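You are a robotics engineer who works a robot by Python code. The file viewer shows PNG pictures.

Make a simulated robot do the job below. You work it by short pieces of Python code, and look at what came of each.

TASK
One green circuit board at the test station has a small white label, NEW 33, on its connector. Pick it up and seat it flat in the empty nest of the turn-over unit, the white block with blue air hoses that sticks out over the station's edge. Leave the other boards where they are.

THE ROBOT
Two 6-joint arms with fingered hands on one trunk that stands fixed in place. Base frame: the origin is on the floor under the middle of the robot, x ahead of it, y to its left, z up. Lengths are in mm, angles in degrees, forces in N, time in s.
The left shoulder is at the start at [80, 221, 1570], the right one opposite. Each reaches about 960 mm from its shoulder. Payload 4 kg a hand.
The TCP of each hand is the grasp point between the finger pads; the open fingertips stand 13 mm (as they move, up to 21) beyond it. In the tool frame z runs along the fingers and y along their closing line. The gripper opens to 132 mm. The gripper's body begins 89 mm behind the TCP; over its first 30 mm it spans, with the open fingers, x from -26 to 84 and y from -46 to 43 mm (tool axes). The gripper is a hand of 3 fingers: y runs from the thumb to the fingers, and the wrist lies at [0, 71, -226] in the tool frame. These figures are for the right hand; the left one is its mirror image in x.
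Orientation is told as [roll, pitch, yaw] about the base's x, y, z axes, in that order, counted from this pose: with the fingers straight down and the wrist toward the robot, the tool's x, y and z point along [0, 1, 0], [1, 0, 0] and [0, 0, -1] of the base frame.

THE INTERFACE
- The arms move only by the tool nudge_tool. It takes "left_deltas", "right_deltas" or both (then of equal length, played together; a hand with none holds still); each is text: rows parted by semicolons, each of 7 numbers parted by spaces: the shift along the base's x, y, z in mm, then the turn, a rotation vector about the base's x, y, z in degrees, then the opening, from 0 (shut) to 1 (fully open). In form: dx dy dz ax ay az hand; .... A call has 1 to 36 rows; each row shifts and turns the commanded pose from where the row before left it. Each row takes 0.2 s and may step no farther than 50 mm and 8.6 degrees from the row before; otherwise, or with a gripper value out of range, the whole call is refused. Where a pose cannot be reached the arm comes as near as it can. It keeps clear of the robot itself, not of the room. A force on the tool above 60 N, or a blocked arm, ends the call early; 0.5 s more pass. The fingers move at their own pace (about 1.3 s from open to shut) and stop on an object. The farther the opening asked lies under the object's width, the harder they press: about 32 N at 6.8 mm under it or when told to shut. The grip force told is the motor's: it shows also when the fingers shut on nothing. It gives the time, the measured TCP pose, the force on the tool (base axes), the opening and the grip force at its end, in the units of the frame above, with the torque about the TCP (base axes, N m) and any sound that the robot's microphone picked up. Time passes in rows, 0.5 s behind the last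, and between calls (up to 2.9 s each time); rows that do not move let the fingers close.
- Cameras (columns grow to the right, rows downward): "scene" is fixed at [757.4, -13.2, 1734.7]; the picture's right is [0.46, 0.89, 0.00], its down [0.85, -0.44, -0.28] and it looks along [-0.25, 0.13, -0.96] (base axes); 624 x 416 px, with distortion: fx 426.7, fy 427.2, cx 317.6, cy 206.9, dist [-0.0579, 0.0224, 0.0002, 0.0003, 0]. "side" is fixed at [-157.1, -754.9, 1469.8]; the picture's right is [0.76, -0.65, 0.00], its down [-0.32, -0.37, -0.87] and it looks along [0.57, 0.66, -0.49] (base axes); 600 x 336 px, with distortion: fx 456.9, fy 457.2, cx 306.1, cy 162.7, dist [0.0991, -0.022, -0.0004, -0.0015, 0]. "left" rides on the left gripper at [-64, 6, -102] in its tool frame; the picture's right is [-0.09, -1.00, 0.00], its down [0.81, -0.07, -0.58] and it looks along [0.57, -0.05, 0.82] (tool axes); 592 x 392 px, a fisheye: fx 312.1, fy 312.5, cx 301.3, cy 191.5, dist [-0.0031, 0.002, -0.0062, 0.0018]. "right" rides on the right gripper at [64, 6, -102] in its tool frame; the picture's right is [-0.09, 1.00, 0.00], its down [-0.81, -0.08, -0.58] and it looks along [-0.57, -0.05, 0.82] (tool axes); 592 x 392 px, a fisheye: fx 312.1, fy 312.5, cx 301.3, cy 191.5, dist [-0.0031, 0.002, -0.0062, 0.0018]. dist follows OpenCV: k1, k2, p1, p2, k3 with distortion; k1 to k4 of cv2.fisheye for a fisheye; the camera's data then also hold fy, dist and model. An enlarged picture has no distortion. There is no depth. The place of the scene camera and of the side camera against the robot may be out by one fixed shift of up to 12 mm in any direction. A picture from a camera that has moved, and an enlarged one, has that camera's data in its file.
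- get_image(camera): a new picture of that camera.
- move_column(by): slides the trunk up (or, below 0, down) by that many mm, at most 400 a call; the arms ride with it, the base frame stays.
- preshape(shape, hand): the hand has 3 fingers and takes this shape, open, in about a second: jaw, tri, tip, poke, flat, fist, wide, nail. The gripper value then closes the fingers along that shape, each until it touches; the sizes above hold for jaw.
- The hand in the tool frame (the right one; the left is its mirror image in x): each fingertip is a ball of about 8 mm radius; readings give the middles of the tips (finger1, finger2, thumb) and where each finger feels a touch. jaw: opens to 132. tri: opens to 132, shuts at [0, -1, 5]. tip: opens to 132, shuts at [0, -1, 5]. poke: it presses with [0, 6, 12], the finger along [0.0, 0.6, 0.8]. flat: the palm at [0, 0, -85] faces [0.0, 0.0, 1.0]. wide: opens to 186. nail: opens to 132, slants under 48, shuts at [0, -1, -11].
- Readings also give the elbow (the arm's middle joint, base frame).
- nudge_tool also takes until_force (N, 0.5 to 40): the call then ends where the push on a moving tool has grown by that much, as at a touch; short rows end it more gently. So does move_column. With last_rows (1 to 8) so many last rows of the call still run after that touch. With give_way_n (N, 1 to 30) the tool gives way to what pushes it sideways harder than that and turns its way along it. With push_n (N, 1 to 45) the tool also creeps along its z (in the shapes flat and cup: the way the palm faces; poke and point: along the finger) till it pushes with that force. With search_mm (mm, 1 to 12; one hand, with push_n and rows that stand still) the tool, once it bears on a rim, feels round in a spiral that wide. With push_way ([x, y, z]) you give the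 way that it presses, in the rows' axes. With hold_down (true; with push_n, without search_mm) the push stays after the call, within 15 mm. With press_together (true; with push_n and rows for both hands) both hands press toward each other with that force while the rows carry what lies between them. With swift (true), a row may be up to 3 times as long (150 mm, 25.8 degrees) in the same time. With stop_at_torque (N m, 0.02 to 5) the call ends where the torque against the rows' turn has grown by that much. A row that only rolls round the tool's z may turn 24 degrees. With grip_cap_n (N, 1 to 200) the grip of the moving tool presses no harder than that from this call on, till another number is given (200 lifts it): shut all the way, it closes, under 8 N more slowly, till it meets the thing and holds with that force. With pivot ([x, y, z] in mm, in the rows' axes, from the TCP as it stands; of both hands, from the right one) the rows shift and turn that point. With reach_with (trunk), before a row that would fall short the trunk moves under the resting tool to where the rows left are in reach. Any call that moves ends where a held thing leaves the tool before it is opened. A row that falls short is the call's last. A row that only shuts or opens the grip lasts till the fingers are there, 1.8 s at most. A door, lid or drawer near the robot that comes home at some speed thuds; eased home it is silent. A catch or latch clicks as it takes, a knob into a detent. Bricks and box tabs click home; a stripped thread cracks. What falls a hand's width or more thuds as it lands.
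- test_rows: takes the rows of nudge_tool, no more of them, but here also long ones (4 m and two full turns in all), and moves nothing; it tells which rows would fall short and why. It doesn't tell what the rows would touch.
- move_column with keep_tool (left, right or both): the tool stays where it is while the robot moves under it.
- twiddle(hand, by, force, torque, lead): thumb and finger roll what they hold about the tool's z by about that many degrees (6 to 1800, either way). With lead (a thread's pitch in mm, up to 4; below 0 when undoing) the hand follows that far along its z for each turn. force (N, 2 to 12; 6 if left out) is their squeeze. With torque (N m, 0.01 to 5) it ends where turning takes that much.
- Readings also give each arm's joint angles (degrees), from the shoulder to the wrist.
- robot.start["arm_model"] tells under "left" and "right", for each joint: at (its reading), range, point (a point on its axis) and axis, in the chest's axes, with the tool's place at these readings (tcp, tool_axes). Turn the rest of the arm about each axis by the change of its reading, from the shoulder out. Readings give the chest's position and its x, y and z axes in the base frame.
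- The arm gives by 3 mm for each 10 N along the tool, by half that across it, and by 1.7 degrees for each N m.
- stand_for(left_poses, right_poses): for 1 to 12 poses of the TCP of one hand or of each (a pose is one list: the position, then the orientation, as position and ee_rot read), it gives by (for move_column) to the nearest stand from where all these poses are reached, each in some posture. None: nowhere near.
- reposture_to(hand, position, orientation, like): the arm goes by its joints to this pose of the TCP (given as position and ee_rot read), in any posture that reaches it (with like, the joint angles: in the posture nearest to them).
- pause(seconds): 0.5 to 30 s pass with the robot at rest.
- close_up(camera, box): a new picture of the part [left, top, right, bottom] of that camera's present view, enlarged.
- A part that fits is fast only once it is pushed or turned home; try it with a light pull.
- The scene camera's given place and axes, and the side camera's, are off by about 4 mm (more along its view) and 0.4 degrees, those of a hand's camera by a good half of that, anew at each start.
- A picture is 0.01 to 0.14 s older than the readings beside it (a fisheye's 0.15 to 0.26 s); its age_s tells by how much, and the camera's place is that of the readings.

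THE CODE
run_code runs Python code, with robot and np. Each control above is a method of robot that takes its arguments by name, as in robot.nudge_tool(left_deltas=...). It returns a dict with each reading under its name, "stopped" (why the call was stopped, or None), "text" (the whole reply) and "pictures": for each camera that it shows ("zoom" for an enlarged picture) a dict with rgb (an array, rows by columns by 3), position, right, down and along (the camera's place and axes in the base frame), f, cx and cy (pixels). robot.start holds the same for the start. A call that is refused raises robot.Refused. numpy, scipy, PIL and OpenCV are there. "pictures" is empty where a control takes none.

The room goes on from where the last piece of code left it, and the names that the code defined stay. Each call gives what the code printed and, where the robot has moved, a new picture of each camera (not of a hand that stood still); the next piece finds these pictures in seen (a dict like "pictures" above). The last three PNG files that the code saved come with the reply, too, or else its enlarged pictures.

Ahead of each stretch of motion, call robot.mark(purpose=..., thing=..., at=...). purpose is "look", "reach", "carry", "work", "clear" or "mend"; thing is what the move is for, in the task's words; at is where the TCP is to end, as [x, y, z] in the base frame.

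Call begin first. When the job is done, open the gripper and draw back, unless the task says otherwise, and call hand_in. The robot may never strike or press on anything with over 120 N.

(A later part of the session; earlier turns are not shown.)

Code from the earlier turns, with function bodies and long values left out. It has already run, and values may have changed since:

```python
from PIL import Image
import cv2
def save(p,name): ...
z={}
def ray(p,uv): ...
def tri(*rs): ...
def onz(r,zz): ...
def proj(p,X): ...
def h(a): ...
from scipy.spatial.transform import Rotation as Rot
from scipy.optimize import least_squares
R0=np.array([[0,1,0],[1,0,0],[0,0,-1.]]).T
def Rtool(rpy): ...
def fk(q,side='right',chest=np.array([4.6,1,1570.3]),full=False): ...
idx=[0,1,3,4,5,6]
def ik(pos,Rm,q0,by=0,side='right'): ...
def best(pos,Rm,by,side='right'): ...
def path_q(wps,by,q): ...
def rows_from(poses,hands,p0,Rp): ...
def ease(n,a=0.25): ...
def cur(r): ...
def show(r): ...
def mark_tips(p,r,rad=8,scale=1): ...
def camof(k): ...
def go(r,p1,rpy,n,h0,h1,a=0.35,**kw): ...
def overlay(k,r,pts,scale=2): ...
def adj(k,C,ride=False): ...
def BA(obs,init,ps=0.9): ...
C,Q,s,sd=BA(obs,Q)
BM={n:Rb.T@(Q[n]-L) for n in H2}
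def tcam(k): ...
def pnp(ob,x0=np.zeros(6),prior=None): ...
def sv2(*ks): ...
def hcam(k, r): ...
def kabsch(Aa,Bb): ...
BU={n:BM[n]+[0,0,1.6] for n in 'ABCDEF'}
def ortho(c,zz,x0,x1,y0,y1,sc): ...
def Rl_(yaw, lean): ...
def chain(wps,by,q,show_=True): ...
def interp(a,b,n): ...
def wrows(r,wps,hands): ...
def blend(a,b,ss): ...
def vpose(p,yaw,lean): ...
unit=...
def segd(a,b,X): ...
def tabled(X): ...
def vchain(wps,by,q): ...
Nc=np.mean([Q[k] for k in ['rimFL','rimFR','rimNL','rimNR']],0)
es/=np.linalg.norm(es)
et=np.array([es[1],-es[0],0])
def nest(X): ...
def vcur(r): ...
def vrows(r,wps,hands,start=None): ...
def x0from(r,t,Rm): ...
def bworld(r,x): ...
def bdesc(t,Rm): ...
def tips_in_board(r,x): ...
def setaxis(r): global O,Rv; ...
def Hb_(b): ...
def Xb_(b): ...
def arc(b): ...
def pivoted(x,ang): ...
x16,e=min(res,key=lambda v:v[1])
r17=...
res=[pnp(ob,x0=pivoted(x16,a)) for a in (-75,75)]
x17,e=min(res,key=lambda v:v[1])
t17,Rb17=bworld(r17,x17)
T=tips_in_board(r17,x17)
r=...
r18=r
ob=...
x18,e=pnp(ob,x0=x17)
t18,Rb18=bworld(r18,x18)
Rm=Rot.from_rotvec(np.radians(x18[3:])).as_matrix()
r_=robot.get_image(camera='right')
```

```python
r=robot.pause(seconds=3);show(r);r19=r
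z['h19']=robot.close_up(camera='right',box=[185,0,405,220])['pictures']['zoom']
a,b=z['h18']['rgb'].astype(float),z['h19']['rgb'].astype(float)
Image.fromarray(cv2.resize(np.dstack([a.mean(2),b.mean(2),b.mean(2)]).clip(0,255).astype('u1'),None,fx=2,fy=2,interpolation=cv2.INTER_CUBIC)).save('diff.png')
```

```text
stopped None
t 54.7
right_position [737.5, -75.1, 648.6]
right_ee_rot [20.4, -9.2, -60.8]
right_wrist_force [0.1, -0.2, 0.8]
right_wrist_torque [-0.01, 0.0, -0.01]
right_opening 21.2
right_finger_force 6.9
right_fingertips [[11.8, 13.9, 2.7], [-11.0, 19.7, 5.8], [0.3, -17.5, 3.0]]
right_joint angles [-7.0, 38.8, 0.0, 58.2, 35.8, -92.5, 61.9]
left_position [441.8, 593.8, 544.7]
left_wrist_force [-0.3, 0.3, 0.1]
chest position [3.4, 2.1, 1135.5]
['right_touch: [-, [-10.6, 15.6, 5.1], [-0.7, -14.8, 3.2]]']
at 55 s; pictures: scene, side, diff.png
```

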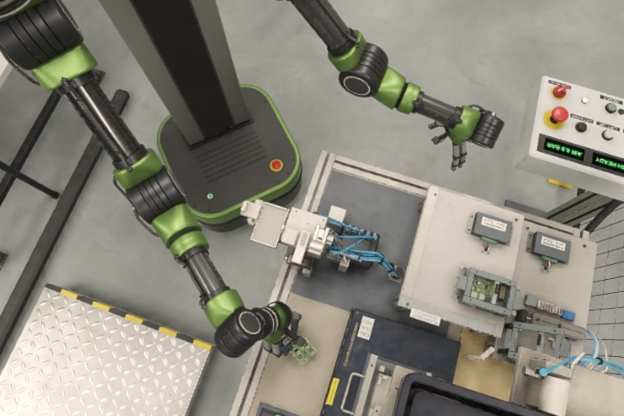

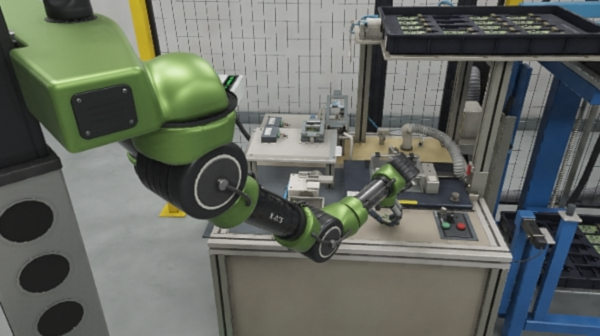

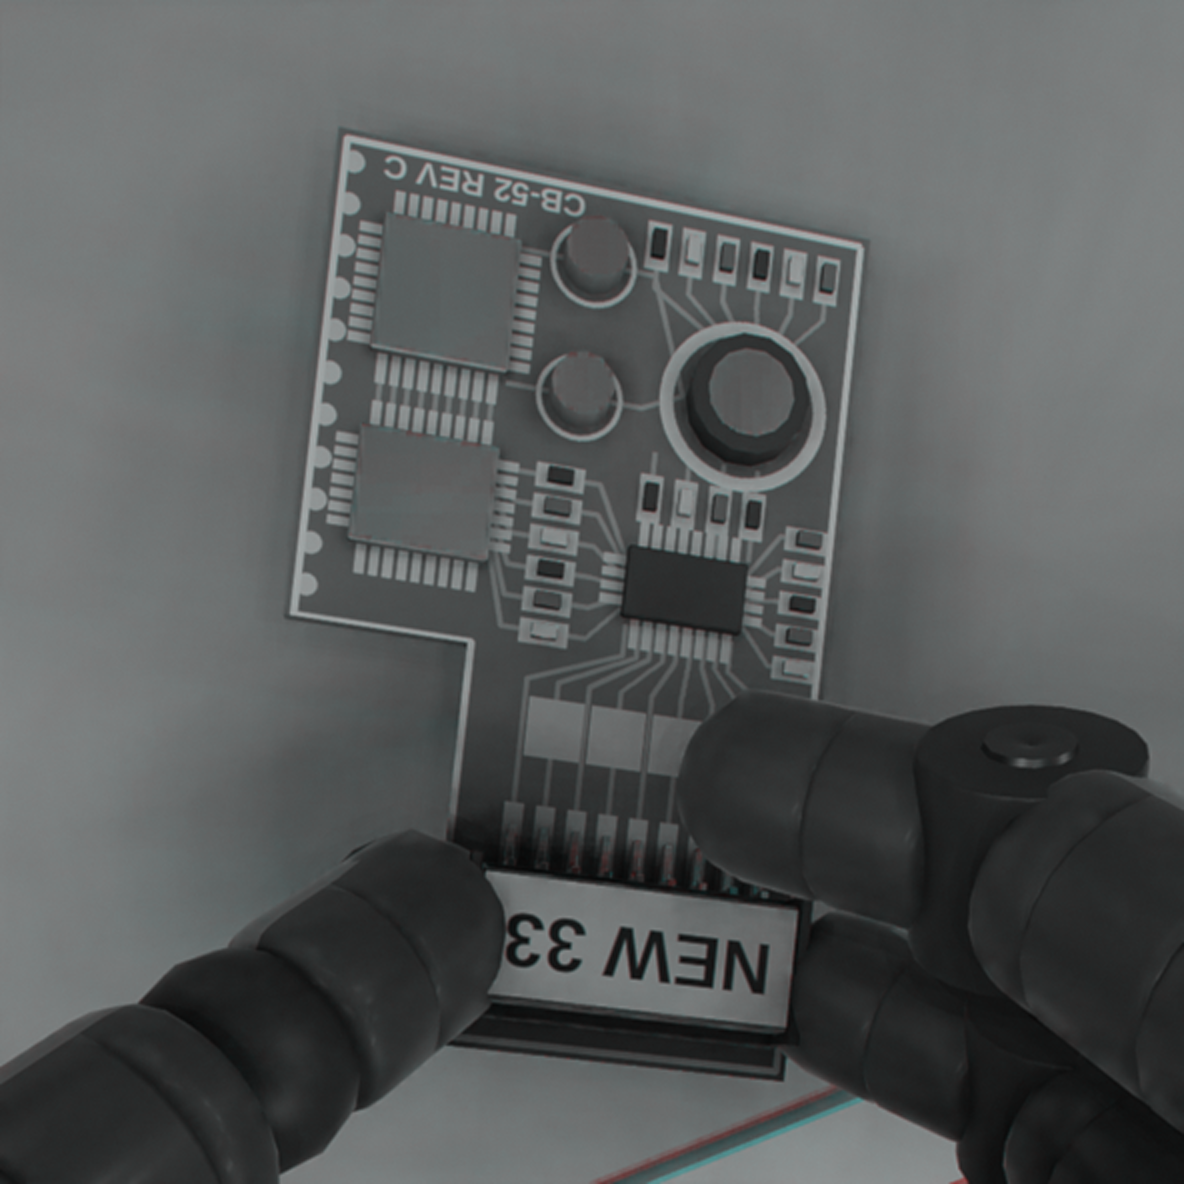

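```python
setaxis(r19)
Rh=Rot.from_rotvec(np.radians(x18[3:])).as_matrix();th=x18[:3]
ZF=770.
def board_in_nest(b,ds=0,dt=0,up=0,Nc=Nc,es=es,et=et,ZF=ZF,roll=0):
    Rf=np.array([-et,es,[0,0,-1]]).T
    tf=np.r_[Nc[:2],ZF]+es*ds+et*dt-Rf@np.array([-8.55,-31.9,15.5])
    hinge=np.array([0,-70,15.5]);Rb_=Rot.from_rotvec(et*np.radians(b)).as_matrix()@Rf
    return tf+Rf@hinge-Rb_@hinge+[0,0,up],Rb_
def tool_for(tb_,Rb_):
    R=Rb_@Rh.T;return tb_-R@th,R
tbn,Rbn=board_in_nest(10,0,0.8);bdesc(tbn,Rbn)
pf,Rf_=tool_for(tbn,Rbn);print(pf,Rot.from_matrix(Rf_@R0.T).as_euler('xyz',degrees=True))
for t in r19['right_fingertips']: print('tip in nest',nest(pf+Rf_@t)-[0,0,ZF])
p0,Rp=cur(r19);pw=pf-es*65+[0,0,38]
ss=ease(24,0.25);rv=Rot.from_matrix(Rf_@Rp.T).as_rotvec()
c1=p0+[0,-5,150];c2=np.array([650,-90,pw[2]+15])
poses=[((1-s)**3*p0+3*s*(1-s)**2*c1+3*s*s*(1-s)*c2+s**3*pw,Rot.from_rotvec(rv*s).as_matrix()@Rp) for s in ss]
corners=np.array([BM[n] for n in ['Au','Bu','Cu','Du','Eu']]);q=np.array(r19['right_joint angles'])
for p,R in poses[1::2]+[(pf,Rf_)]:
    q,e=ik(p,R,q,-435);pts=fk(q,chest=np.array([4.6,1,1135.3]),full=True)[2];cs_=p+(R@(th+corners@Rh.T).T).T
    print(p,np.round(q[idx]),round(e,1),'fore',round(segd(pts[4],pts[5],unit)),'hand',round(segd(pts[5],p+R@[0,0,-120],unit)),'board low',round(cs_[:,2].min()),'board-unit',round(min(np.linalg.norm(unit-c,axis=1).min() for c in cs_)),'thumb',round(segd(p+R@[0,-18,3],p+R@[0,-65,-40],unit)))
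rows=rows_from(poses,[0.12]*len(ss),p0,Rp)
print(max(np.linalg.norm([float(v) for v in l.split()[:3]]) for l in rows.split(';')),robot.test_rows(right_deltas=rows)['text'])
```

```text
board [465.72  18.56 797.42] yaw 135.29 pitch 10.0 roll 0.0
[467.73  19.38 798.27] [  25.08  -10.1  -122.17]
tip in nest [ 12.87 -16.1   33.22]
tip in nest [ 30.03 -28.01  21.96]
tip in nest [29.43 10.96 22.65]
[737.41 -75.38 656.83] [ -7.  39.  59.  35. -93.  64.] 0.0 fore 130 hand 135 board low 625 board-unit 179 thumb 119
[736.08 -76.26 680.34] [ -8.  38.  64.  35. -94.  69.] 0.0 fore 132 hand 128 board low 649 board-unit 168 thumb 111
[730.39 -77.65 715.63] [ -8.  37.  72.  34. -96.  78.] 0.0 fore 134 hand 122 board low 685 board-unit 153 thumb 104
[718.08 -78.72 751.7 ] [ -9.  35.  81.  32. -98.  87.] 0.0 fore 136 hand 122 board low 721 board-unit 140 thumb 98
[700.09 -78.54 781.18] [-11.  34.  89.  29. -99.  96.] 0.0 fore 135 hand 125 board low 751 board-unit 121 thumb 84
[676.74 -76.47 804.31] [ -13.   32.   97.   25. -101.  105.] 0.0 fore 133 hand 130 board low 775 board-unit 99 thumb 73
[648.35 -71.85 821.32] [ -15.   30.  104.   21. -102.  113.] 0.0 fore 131 hand 135 board low 793 board-unit 75 thumb 63
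[615.24 -64.05 832.47] [ -19.   27.  110.   15. -104.  121.] 0.0 fore 131 hand 141 board low 805 board-unit 51 thumb 53
[577.74 -52.41 837.99] [ -23.   25.  116.    8. -105.  129.] 0.0 fore 137 hand 150 board low 811 board-unit 37 thumb 41
[543.35 -39.31 838.47] [ -28.   22.  121.    1. -106.  136.] 0.0 fore 147 hand 162 board low 812 board-unit 31 thumb 48
[521.44 -29.81 837.03] [ -32.   21.  123.   -3. -106.  140.] 0.0 fore 156 hand 169 board low 811 board-unit 34 thumb 58
[513.93 -26.35 836.27] [ -33.   20.  123.   -5. -107.  141.] 0.0 fore 160 hand 168 board low 810 board-unit 38 thumb 59
[467.73  19.38 798.27] [ -42.   15.  123.  -10. -102.  148.] 0.0 fore 183 hand 136 board low 772 board-unit 8 thumb 26
20.40482915880454 every row is in reach
right fingertips at the last pose, as now bent (base frame): [[518.0, -44.0, 841.0], [496.0, -40.0, 829.0], [525.0, -13.0, 831.0]]
at 55 s; pictures: scene, side
```

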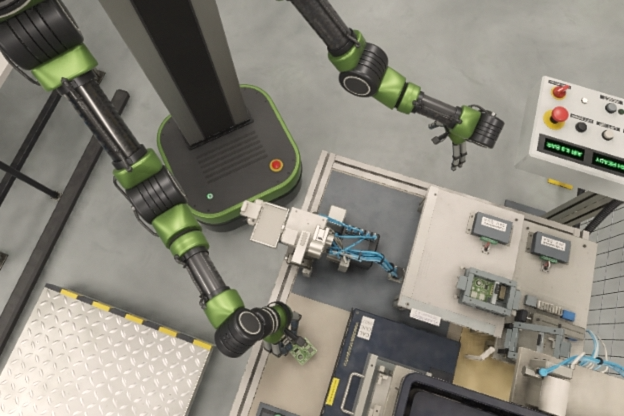

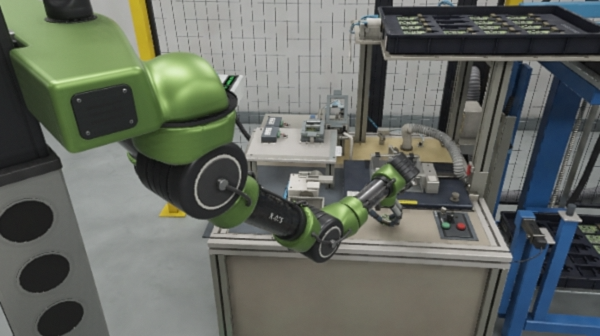

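```python
robot.mark(purpose='carry',thing='green circuit board NEW 33',at=[468,19,796])
r=robot.nudge_tool(right_deltas=rows);show(r);r20=r;cmd=(pw,Rf_)
z['h20']=robot.close_up(camera='right',box=[185,0,405,220])['pictures']['zoom']
z['h20n']=robot.close_up(camera='right',box=[175,130,425,380])['pictures']['zoom']
z['s20']=robot.close_up(camera='scene',box=[225,195,315,285])['pictures']['zoom']
sv2('h20','h20n','s20')
```

```text
stopped None
t 59.9
right_position [515.0, -26.9, 836.5]
right_ee_rot [25.1, -10.1, -121.9]
right_wrist_force [-1.3, -0.8, 0.2]
right_wrist_torque [0.02, -0.01, -0.02]
right_opening 21.0
right_finger_force 6.8
right_fingertips [[11.8, 13.9, 2.7], [-12.0, 19.6, 5.0], [0.0, -19.0, 3.7]]
right_joint angles [-32.8, 20.2, 0.0, 123.9, -4.6, -106.8, 140.8]
left_position [441.8, 593.8, 544.7]
left_wrist_force [0.1, 0.6, 0.4]
chest position [2.3, 0.8, 1135.0]
['right_touch: [-, [-10.3, 13.6, 4.4], [-0.8, -15.9, 4.5]]']
at 60 s; pictures: scene, right, side, h20.png, h20n.png, s20.png
```

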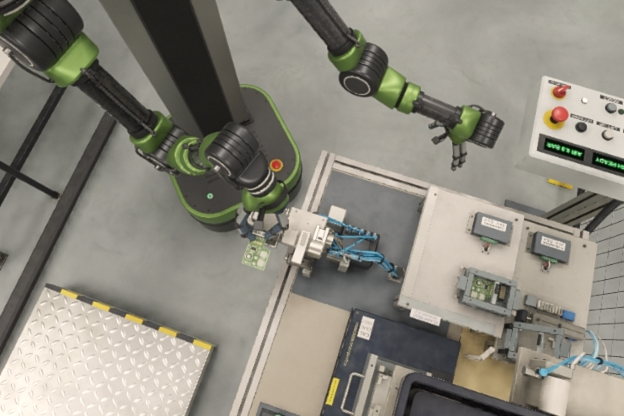

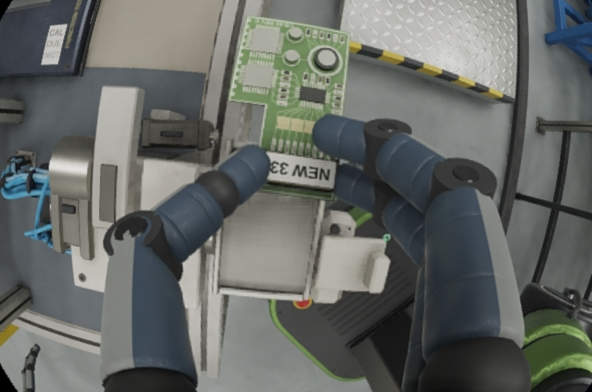

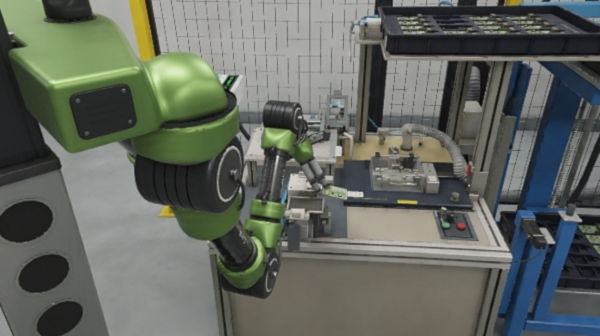

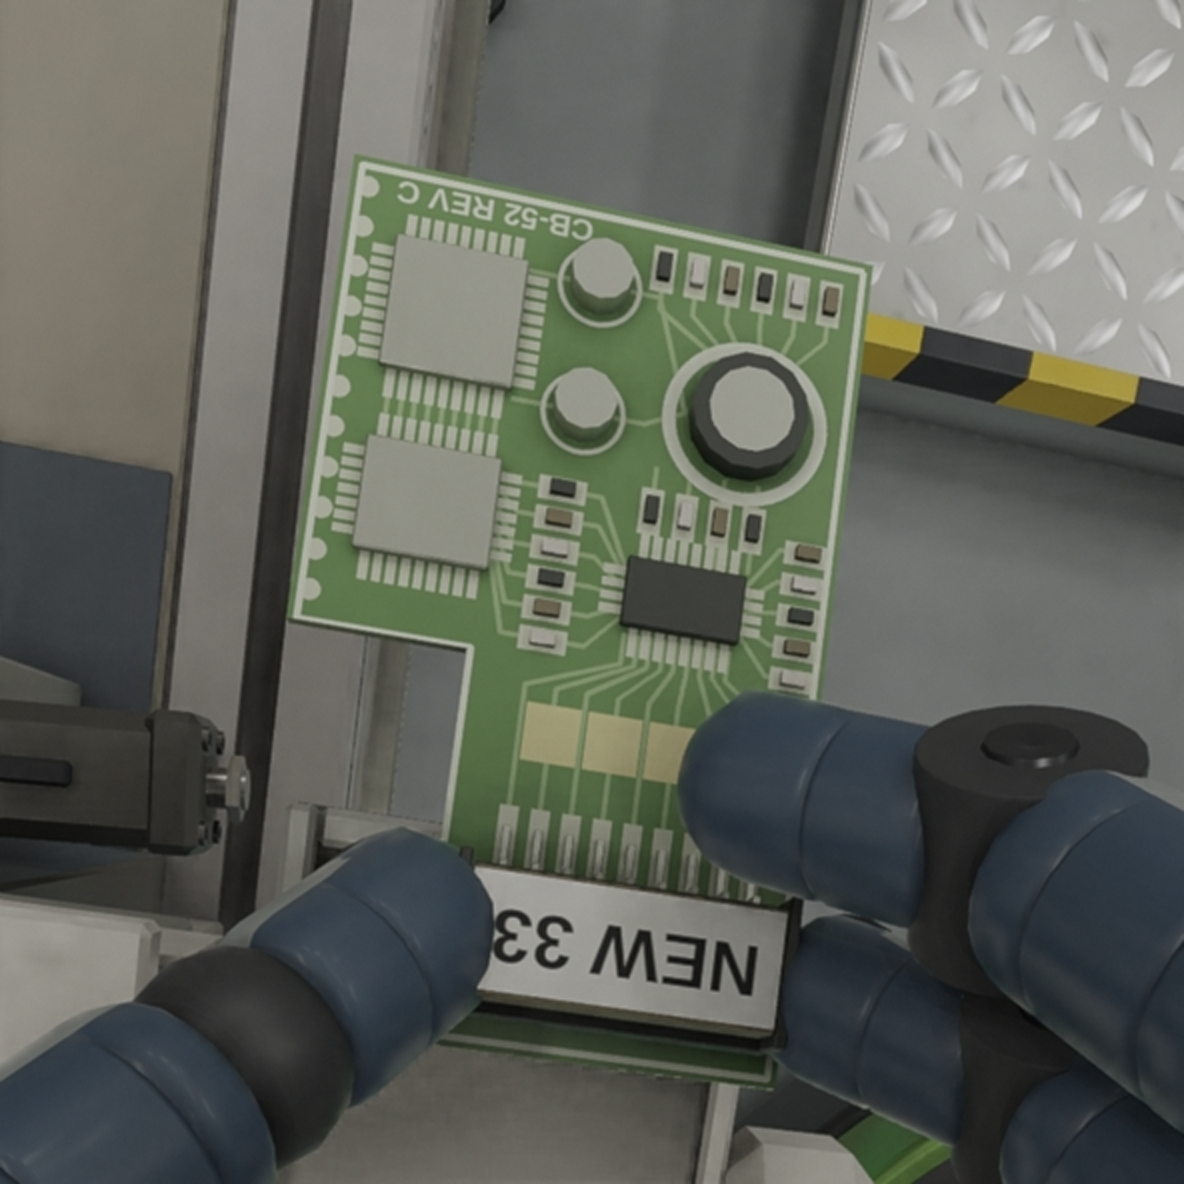

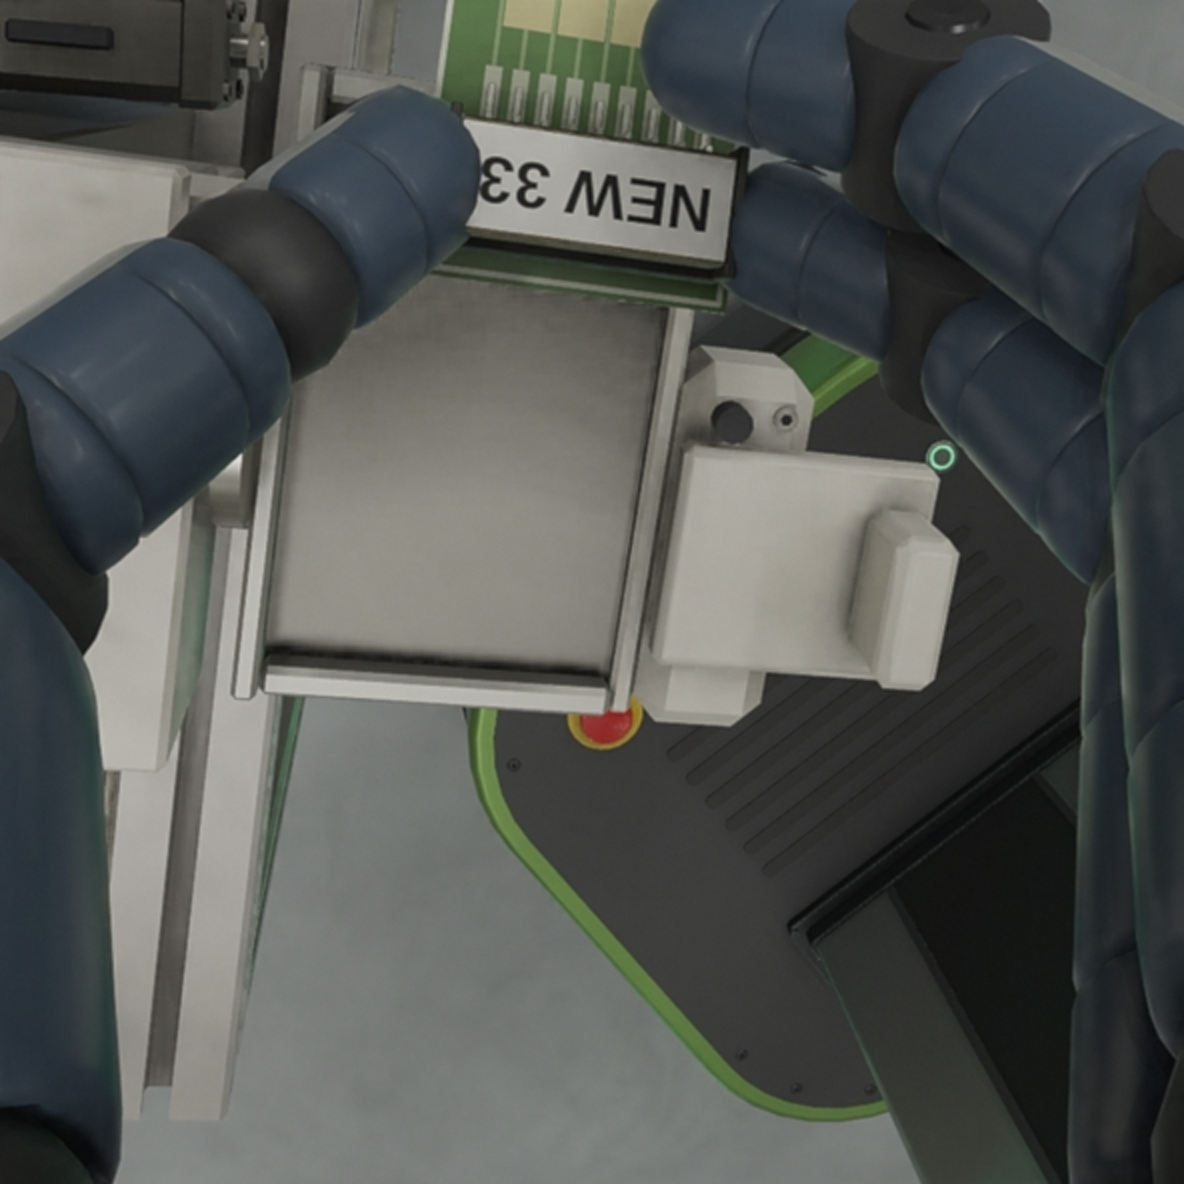

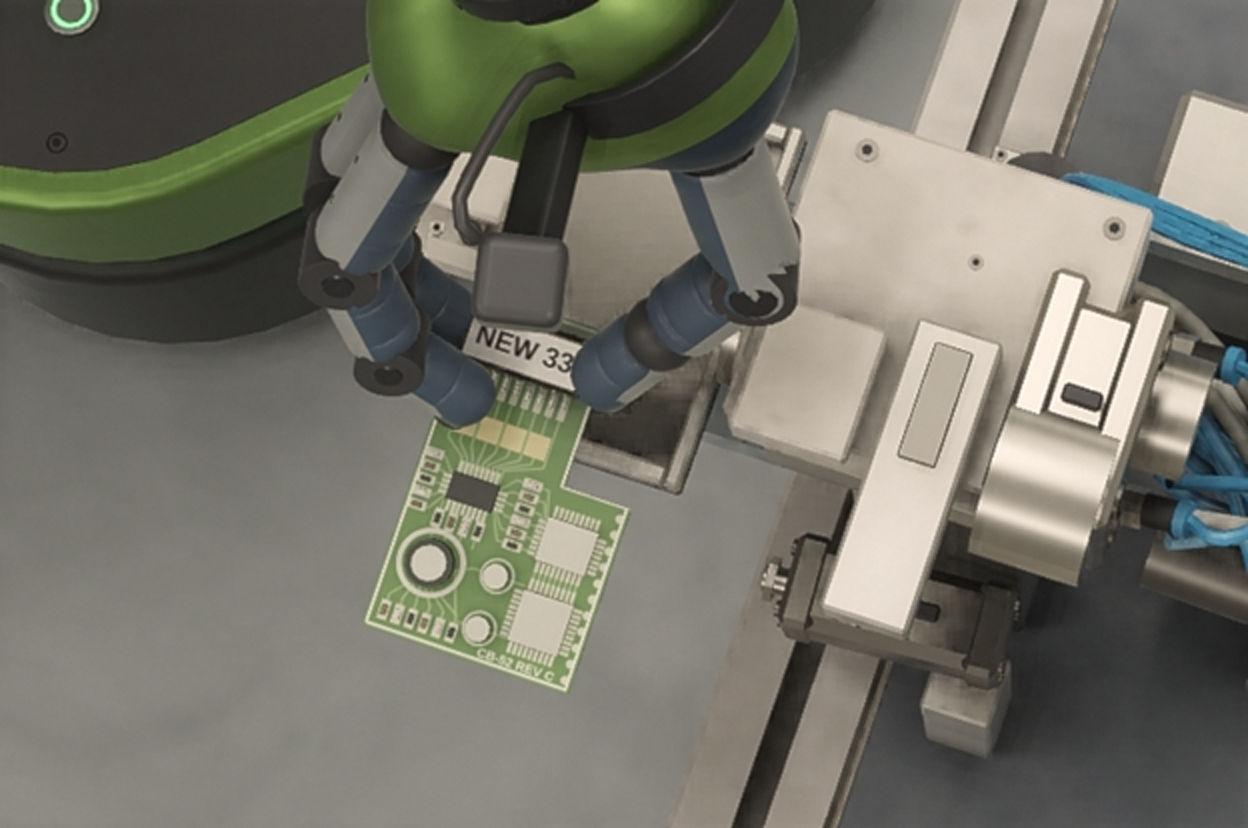

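```python
ob=[('h20',n,h(uv)) for n,uv in {'B':(775,1087),'C':(872,265),'D':(355,154),'E':(288,622),'F':(466,652),'l2':(774,1027),'l3':(787,910)}.items()]
x20,e=pnp(ob,x0=x18);print(e)
t20,Rb20=bworld(r20,x20);bdesc(t20,Rb20);print(tips_in_board(r20,x20))
c20=hcam('h20n',r20)
NF={'rimFR':(312,73),'rimFL':(242,690),'rimNL':(620,703),'knob':(733,423),'screw':(786,419)}
def fn(x):
    Rz=Rot.from_rotvec([0,0,np.radians(x[3])])
    return np.concatenate([proj(c20,Nc+x[:3]+Rz.apply(Q[k]-Nc))-h(uv) for k,uv in NF.items()])
s=least_squares(fn,np.zeros(4));print('nest shift',s.x,s.fun, 'in s,t',s.x[:3]@es,s.x[:3]@et)
dz=s.x[2]
for k,uv,zz in [('farwall in top a',(250,690),776.3),('farwall in top b',(321,75),776.3),('farwall floor a',(268,650),770),('farwall floor b',(285,420),770),('near in top a',(613,690),772.7),('near in top b',(670,312),772.7),('near floor',(607,672),770),('near floor b',(664,312),770),('endL in top',(430,680),774.2),('endL floor',(430,663),770),('endL out',(430,702),774.2),('endR out',(360,75),774.2),('endR in',(350,100),774.2),('blkA',(654,664),781),('blkB',(684,450),781),('body corner',(157,770),793),('body edge',(182,510),793)]:
    print(k,nest(onz(ray(c20,h(uv)),zz+dz)))
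# the same relation from the scene camera
cs20=adj('s20',C)
for n,uv in {'C':(365,623),'D':(568,693),'E':(630,508)}.items():
    X=t20+Rb20@BM[n];print(n,'hand cam',nest(X),'scene',nest(onz(ray(cs20,h(uv)),X[2]-dz)))
```

```text
1.747431928745982
board [513.8  -26.95 835.27] yaw 134.0 pitch 12.13 roll 2.28
[array([  9.43, -13.85,  -8.93]), array([21.36,  1.51,  6.11]), array([-19.07,   0.91,   4.95])]
nest shift [-3.48  0.76 -1.49 -0.42] [-0.35 -0.99  1.42 -0.33 -0.12  1.01 -0.31  0.38 -0.64  0.07] in s,t 3.010412680860254 -1.9053317371140723
farwall in top a [ 50.55  27.78 774.81]
farwall in top b [-44.79  26.5  774.81]
farwall floor a [ 46.95  26.17 768.51]
farwall floor b [  8.76  27.16 768.51]
near in top a [ 48.93 -30.14 771.21]
near in top b [-15.31 -30.34 771.21]
near floor [ 47.19 -29.29 768.51]
near floor b [-14.73 -29.99 768.51]
endL in top [ 48.26   0.16 772.71]
endL floor [ 47.5    0.24 768.51]
endL out [ 52.03  -0.27 772.71]
endR out [-45.52  21.14 772.71]
endR in [-41.72  22.19 772.71]
blkA [ 39.77 -34.21 779.51]
blkB [  4.45 -33.81 779.51]
body corner [ 54.29  37.88 791.51]
body edge [ 15.77  37.65 791.51]
C hand cam [-107.32  -25.43  809.55] scene [-107.57  -22.87  811.04]
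D hand cam [-107.86   25.95  807.64] scene [-108.24   28.12  809.13]
E hand cam [-63.29  26.9  817.19] scene [-63.5   28.69 818.69]
at 60 s; pictures: none, as the robot has not moved
```

```python
r=robot.pause(seconds=0.5);show(r);r21=r
z['h21']=robot.close_up(camera='right',box=[185,0,405,220])['pictures']['zoom']
z['h21n']=robot.close_up(camera='right',box=[175,130,425,380])['pictures']['zoom']
def track(k0,k1,pts,w=14):
    out={};A_=cv2.cvtColor(z[k0]['rgb'],cv2.COLOR_RGB2GRAY);B_=cv2.cvtColor(z[k1]['rgb'],cv2.COLOR_RGB2GRAY)
    p=np.array(list(pts.values()),'f4').reshape(-1,1,2)
    p1,st,er=cv2.calcOpticalFlowPyrLK(A_,B_,p,None,winSize=(2*w+1,2*w+1),maxLevel=2)
    return {k:p1[i,0].astype(float) for i,k in enumerate(pts)}
NF1=track('h20n','h21n',{k:h(v) for k,v in NF.items()},8);print({k:NF1[k]-h(NF[k]) for k in NF})
B1=track('h20','h21',{n:uv for _,n,uv in ob},6);print({n:B1[n]-uv for _,n,uv in ob})
c21=hcam('h21n',r21)
def fn(x):
    Rz=Rot.from_rotvec([0,0,np.radians(x[3])])
    return np.concatenate([proj(c21,Nc+x[:3]+Rz.apply(Q[k]-Nc))-uv for k,uv in NF1.items()])
s=least_squares(fn,np.zeros(4));print('nest shift',s.x,s.fun, 'in s,t',s.x[:3]@es,s.x[:3]@et)
sv2('h21n')
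```

```text
stopped None
t 60.4
right_position [514.8, -27.0, 836.4]
right_ee_rot [25.1, -10.1, -121.9]
right_wrist_force [-0.2, -0.2, -0.1]
right_wrist_torque [-0.02, 0.01, -0.02]
right_opening 21.0
right_finger_force 7.0
right_fingertips [[11.8, 13.9, 2.7], [-12.0, 19.6, 5.0], [0.0, -19.0, 3.7]]
right_joint angles [-32.9, 20.2, 0.0, 123.9, -4.6, -106.8, 140.8]
left_position [441.8, 593.8, 544.7]
left_wrist_force [0.4, 0.1, 0.4]
chest position [2.4, 0.8, 1135.0]
['right_touch: [-, [-10.5, 14.1, 4.4], [-1.0, -16.3, 4.0]]']
{'rimFR': array([-1.88, -9.79]), 'rimFL': array([-1.31, -8.07]), 'rimNL': array([-0.59, -7.54]), 'knob': array([-0.81, -8.98]), 'screw': array([-0.57, -8.81])}
{'B': array([ 0.2 , -0.09]), 'C': array([-0.26, -0.31]), 'D': array([-0.08, -0.17]), 'E': array([-2.08, -0.61]), 'F': array([ 0.  , -0.04]), 'l2': array([0.16, 0.21]), 'l3': array([ 0.15, -0.09])}
nest shift [-1.23 -0.77 -1.44 -0.32] [-0.37 -1.02  1.4  -0.26 -0.13  0.82 -0.22  0.45 -0.67  0.13] in s,t 0.3295959271198594 -1.4107096848348217
at 60 s; pictures: scene, side, h21n.png
```

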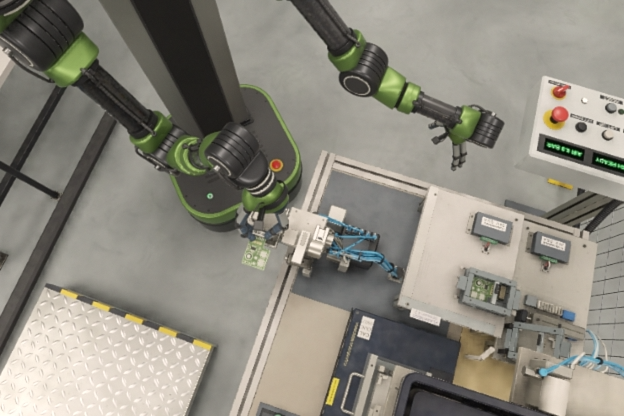

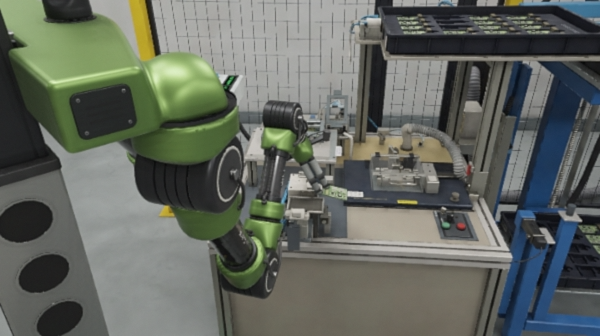

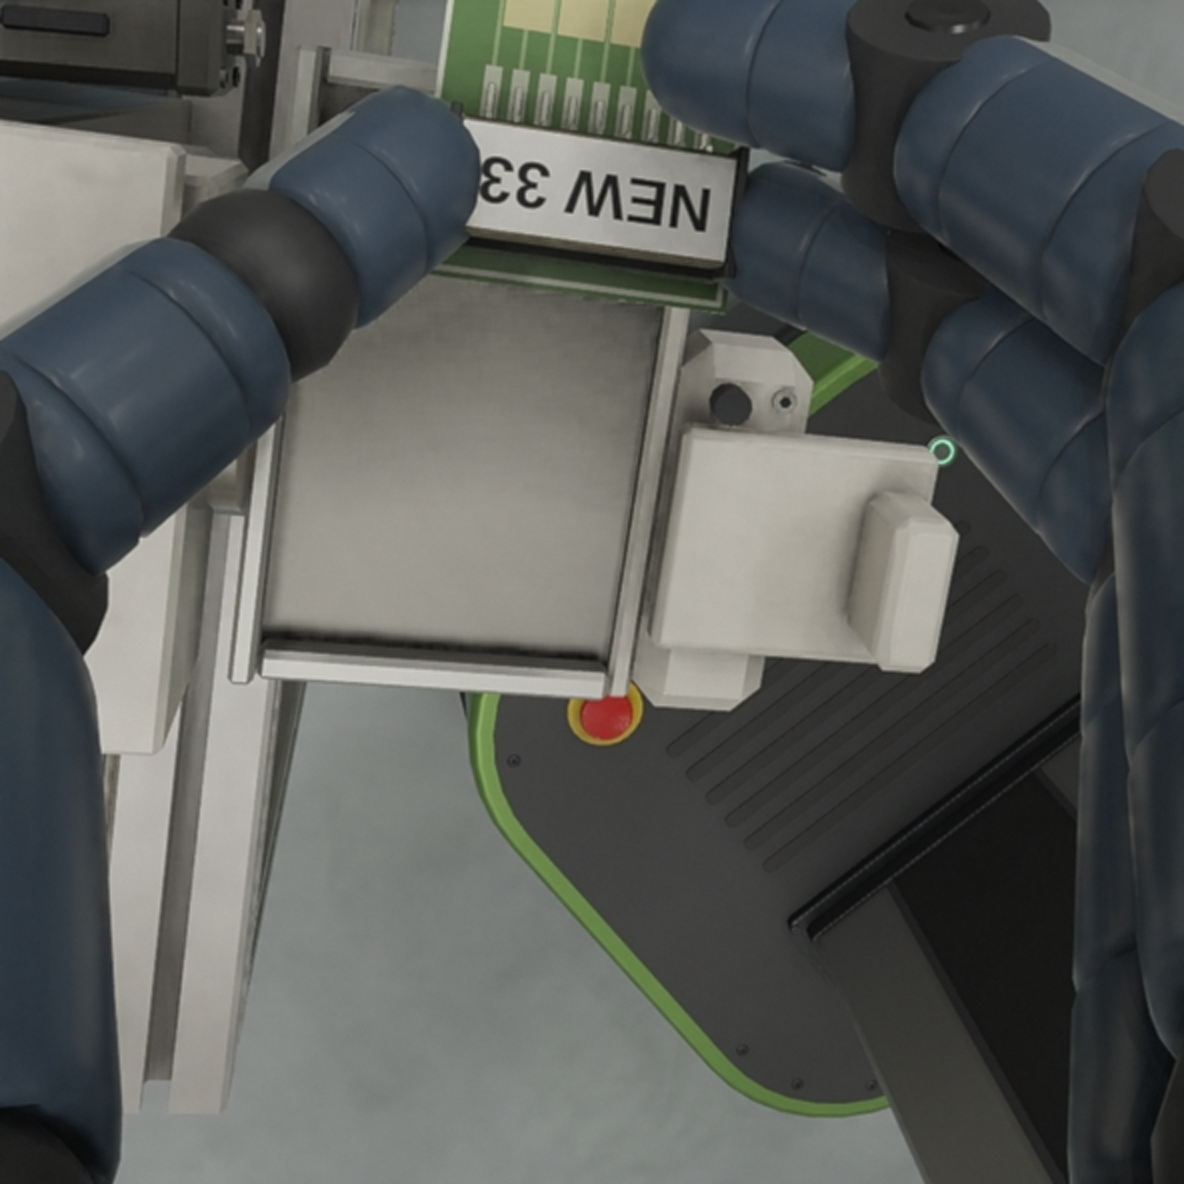

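```python
Rh=Rot.from_rotvec(np.radians(x20[3:])).as_matrix();th=x20[:3]
Rz=Rot.from_rotvec([0,0,np.radians(-0.2)]);es2,et2=Rz.apply(es),Rz.apply(et);Nc2=Nc+0.4*es-1.0*et;ZF2=768.8
def tgt(b,ds,dt,up): return tool_for(*board_in_nest(b,ds,dt,up,Nc2,es2,et2,ZF2))
p1,R1=tgt(11,0.3,0.5,5.5);p0,Rp=cur(r21);print(p1,np.degrees(Rot.from_matrix(R1@Rp.T).as_rotvec()))
ss=ease(11,0.35);rv=Rot.from_matrix(R1@Rp.T).as_rotvec()
c1=np.r_[p1[:2],p1[2]+18]
poses=[((1-s)**2*p0+2*s*(1-s)*c1+s*s*p1,Rot.from_rotvec(rv*min(1,s*1.3)).as_matrix()@Rp) for s in ss]
for p,R in poses[3:]: print(nest(p+R@(th+Rh@BM['Cu']))-[0,0,ZF2],nest(p+R@r21['right_fingertips'][1])-[0,0,ZF2])
rows=rows_from(poses,[0.12]*len(ss),p0,Rp)+'; 0 0 0 0 0 0 0.12; 0 0 0 0 0 0 0.12'
r=robot.nudge_tool(right_deltas=rows);show(r);r22=r
z['h22']=robot.close_up(camera='right',box=[185,0,405,220])['pictures']['zoom']
z['s22']=robot.close_up(camera='scene',box=[236,194,306,254])['pictures']['zoom']
z['d22']=robot.close_up(camera='side',box=[285,185,335,220])['pictures']['zoom']
sv2('h22','s22','d22')
```

```text
[465.85  17.91 804.15] [ 0.8  -2.42  0.62]
[-74.25 -26.24  30.72] [ -2.09 -29.17  52.61]
[-62.52 -26.36  26.47] [  9.71 -29.58  48.08]
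[-53.38 -26.37  22.08] [ 18.92 -29.89  43.4 ]
[-46.84 -26.29  17.55] [ 25.54 -30.11  38.57]
[-43.07 -26.29  13.24] [ 29.33 -30.23  34.14]
[-41.65 -26.34  10.05] [ 30.76 -30.29  30.95]
[-41.32 -26.36   8.11] [ 31.08 -30.3   29.01]
[-41.3  -26.36   7.46] [ 31.11 -30.3   28.36]
stopped None
t 63.2
right_position [466.1, 18.1, 804.3]
right_ee_rot [26.8, -8.1, -121.8]
right_wrist_force [-0.5, 0.1, 1.0]
right_wrist_torque [0.01, 0.01, 0.0]
right_opening 20.3
right_finger_force 6.7
right_fingertips [[11.8, 13.9, 2.7], [-12.1, 20.5, 6.0], [0.3, -17.4, 3.9]]
right_joint angles [-42.9, 13.6, 0.0, 125.9, -11.3, -100.5, 147.3]
left_position [441.8, 593.8, 544.8]
left_wrist_force [0.1, -0.3, 0.3]
chest position [2.1, 0.8, 1135.0]
['right_touch: [-, [-9.8, 15.0, 5.2], [-0.6, -14.9, 4.5]]']
at 63 s; pictures: scene, right, side, h22.png, s22.png, d22.png
```

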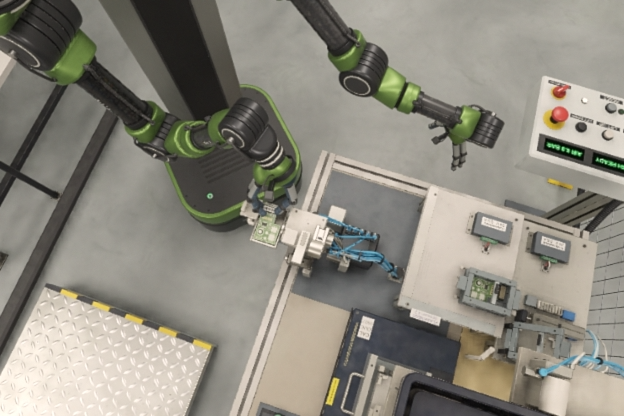

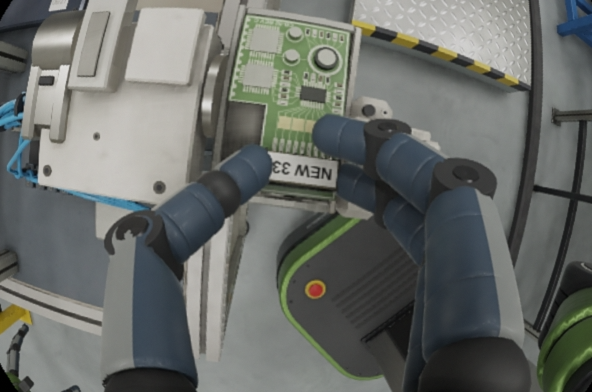

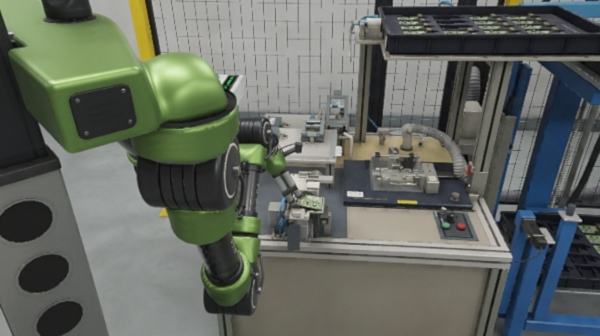

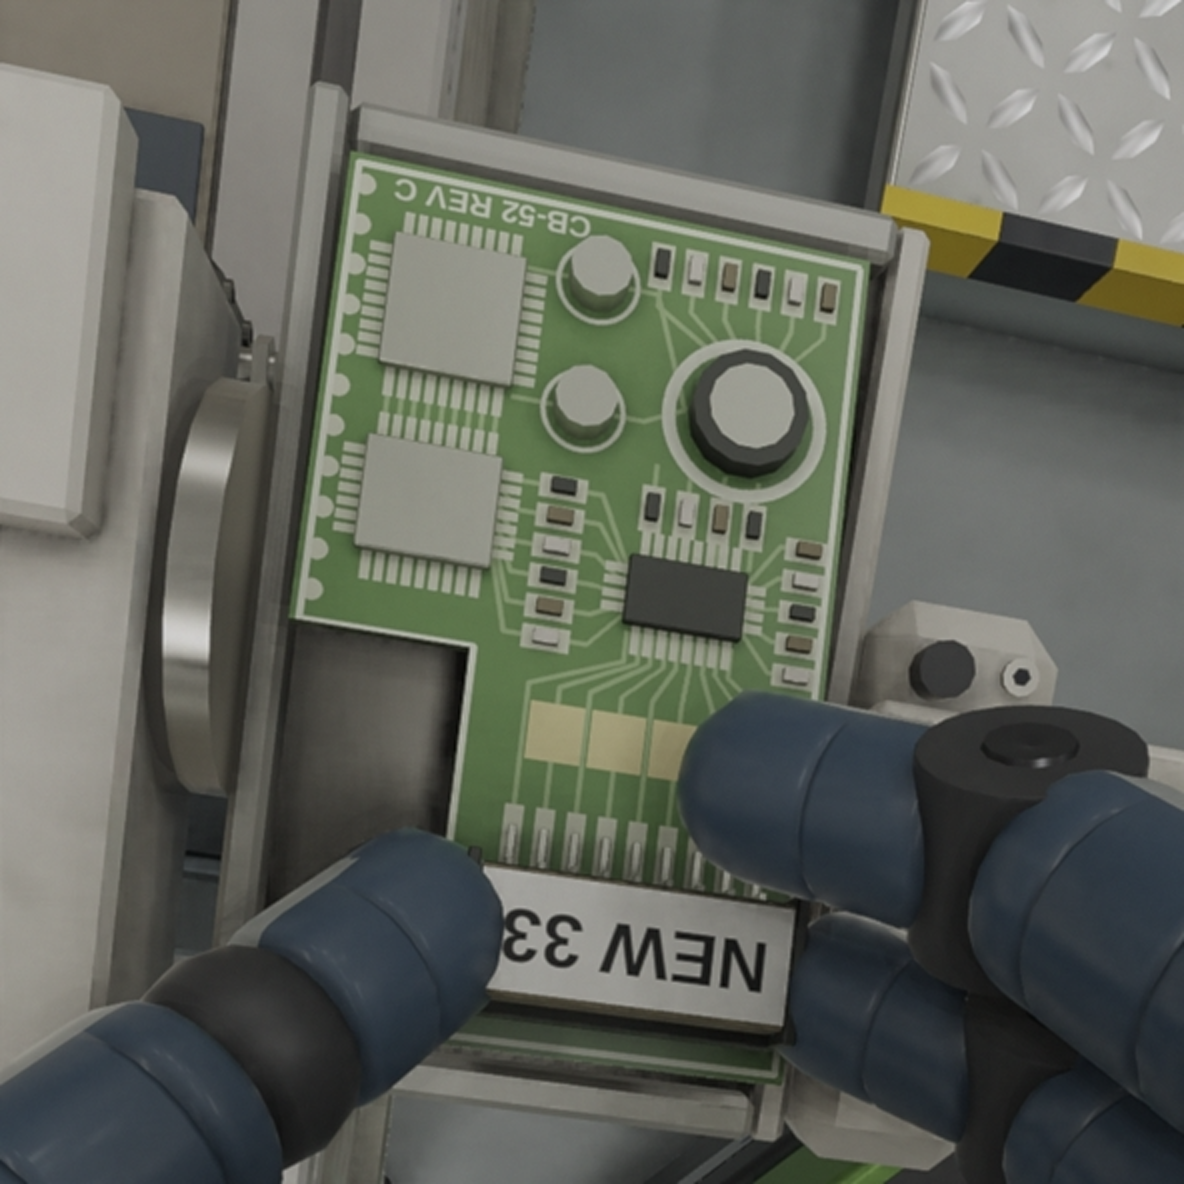

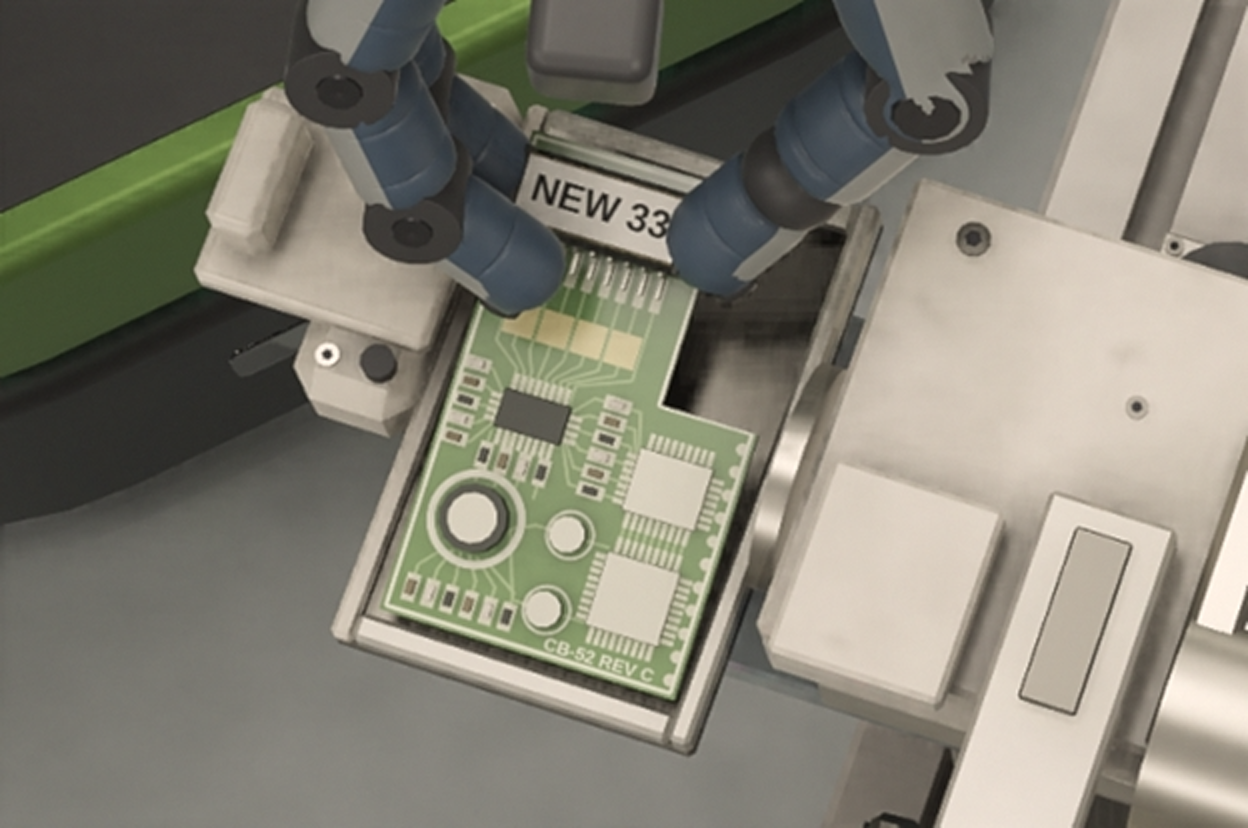

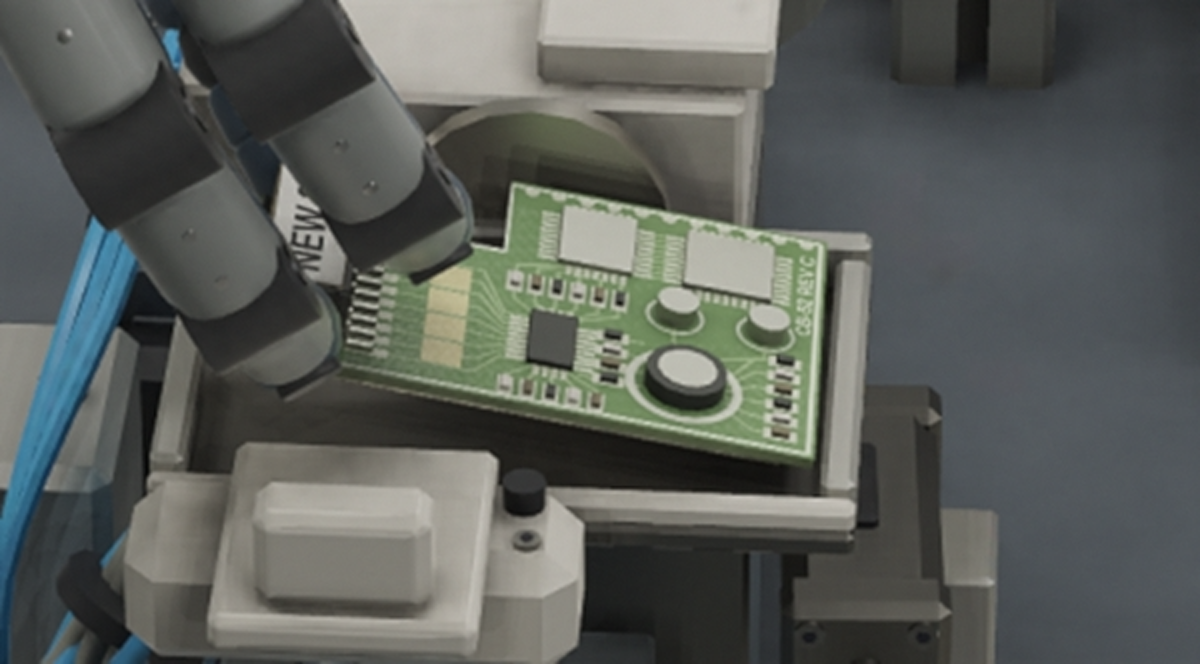

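```python
cs_,cd_=adj('s22',C),adj('d22',C)
for n,(a,b) in {'C':((382,610),(814,461)),'D':((678,700),(830,241)),'E':((757,433),(512,182)),'rimFR':((683,738),(865,238)),'rimNR':((342,632),(848,508))}.items():
    X,e=tri(ray(cs_,h(a)),ray(cd_,h(b)));print(n,nest(X),np.array(e))
ob=[('h22',n,h(uv)) for n,uv in {'B':(783,1083),'C':(869,262),'D':(351,152),'E':(289,620),'F':(468,650),'l2':(783,1025),'l3':(796,908)}.items()]
x22,e=pnp(ob,x0=x20);print(e)
t22,Rb22=bworld(r22,x22);bdesc(t22,Rb22);print(tips_in_board(r22,x22))
c22=hcam('h22',r22)
NF={'rimFR':(328,95),'rimNR':(913,240),'rimNL':(768,1130),'knob':(946,667),'screw':(1021,678)}
def fn(x):
    Rz=Rot.from_rotvec([0,0,np.radians(x[3])])
    return np.concatenate([proj(c22,Nc+x[:3]+Rz.apply(Q[k]-Nc))-h(uv) for k,uv in NF.items()])
s=least_squares(fn,np.zeros(4));print('nest shift',s.x,s.fun, 'in s,t',s.x[:3]@es,s.x[:3]@et)
for n in 'ABCDE': print(n,nest(t22+Rb22@BM[n]-s.x[:3]))
```

```text
C [-42.61 -24.55 775.98] [0.07 0.07]
D [-42.51  27.58 777.53] [0.32 0.32]
E [  2.73  26.39 786.37] [0.21 0.21]
rimFR [-47.76  30.33 776.36] [0.01 0.01]
rimNR [-47.57 -30.32 772.43] [0.1 0.1]
1.1012567432662763
board [464.67  17.36 803.49] yaw 135.49 pitch 11.27 roll -1.07
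[array([  8.75, -13.51,  -8.63]), array([21.67,  1.18,  6.96]), array([-18.22,   0.22,   5.44])]
nest shift [-0.8  -0.86 -0.92 -0.47] [ 0.15  0.96  0.83 -1.17 -0.56  0.33 -0.21 -0.21 -0.27  0.04] in s,t -0.036425258220602955 -1.176869620506885
A [ 39.81   9.4  795.61]
B [ 39.8  -25.16 794.94]
C [-41.84 -24.86 778.71]
D [-41.67  26.54 779.81]
E [  3.05  26.33 788.69]
at 63 s; pictures: none, as the robot has not moved
```

```python
d=0.8*es-0.6*et;w=0.9*es
rows=['%.3f %.3f -1 %.3f %.3f 0 0.12'%(d[0]/2,d[1]/2,w[0]/2,w[1]/2)]*2+['0 0 -1.2 0 0 0 0.12']*3+['0 0 -0.8 0 0 0 0.12']*7
r=robot.nudge_tool(right_deltas='; '.join(rows),until_force=2.5);show(r);r23=r
z['h23']=robot.close_up(camera='right',box=[185,0,405,220])['pictures']['zoom']
z['s23']=robot.close_up(camera='scene',box=[236,194,306,254])['pictures']['zoom']
z['d23']=robot.close_up(camera='side',box=[285,185,335,220])['pictures']['zoom']
sv2('h23','s23','d23')
```

```text
stopped stopped in row 11 (right hand): the force on the tool changed by as much as was asked; the commanded pose now lies on the row's line, as far along as the tool got
t 65.9
right_position [464.8, 17.9, 796.2]
right_ee_rot [26.8, -8.8, -121.9]
right_wrist_force [-0.1, 0.1, 0.1]
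right_wrist_torque [0.01, 0.0, -0.02]
right_opening 20.3
right_finger_force 6.9
right_fingertips [[11.8, 13.9, 2.7], [-12.1, 20.5, 6.0], [0.3, -17.4, 3.9]]
right_joint angles [-43.2, 12.8, 0.0, 125.1, -11.6, -99.7, 147.5]
left_position [441.8, 593.7, 544.8]
left_wrist_force [0.4, 0.1, -0.7]
chest position [2.1, 0.8, 1134.9]
['right_touch: [-, [-9.5, 15.3, 5.3], [-0.5, -15.3, 5.0]]']
at 66 s; pictures: scene, right, side, h23.png, s23.png, d23.png
```

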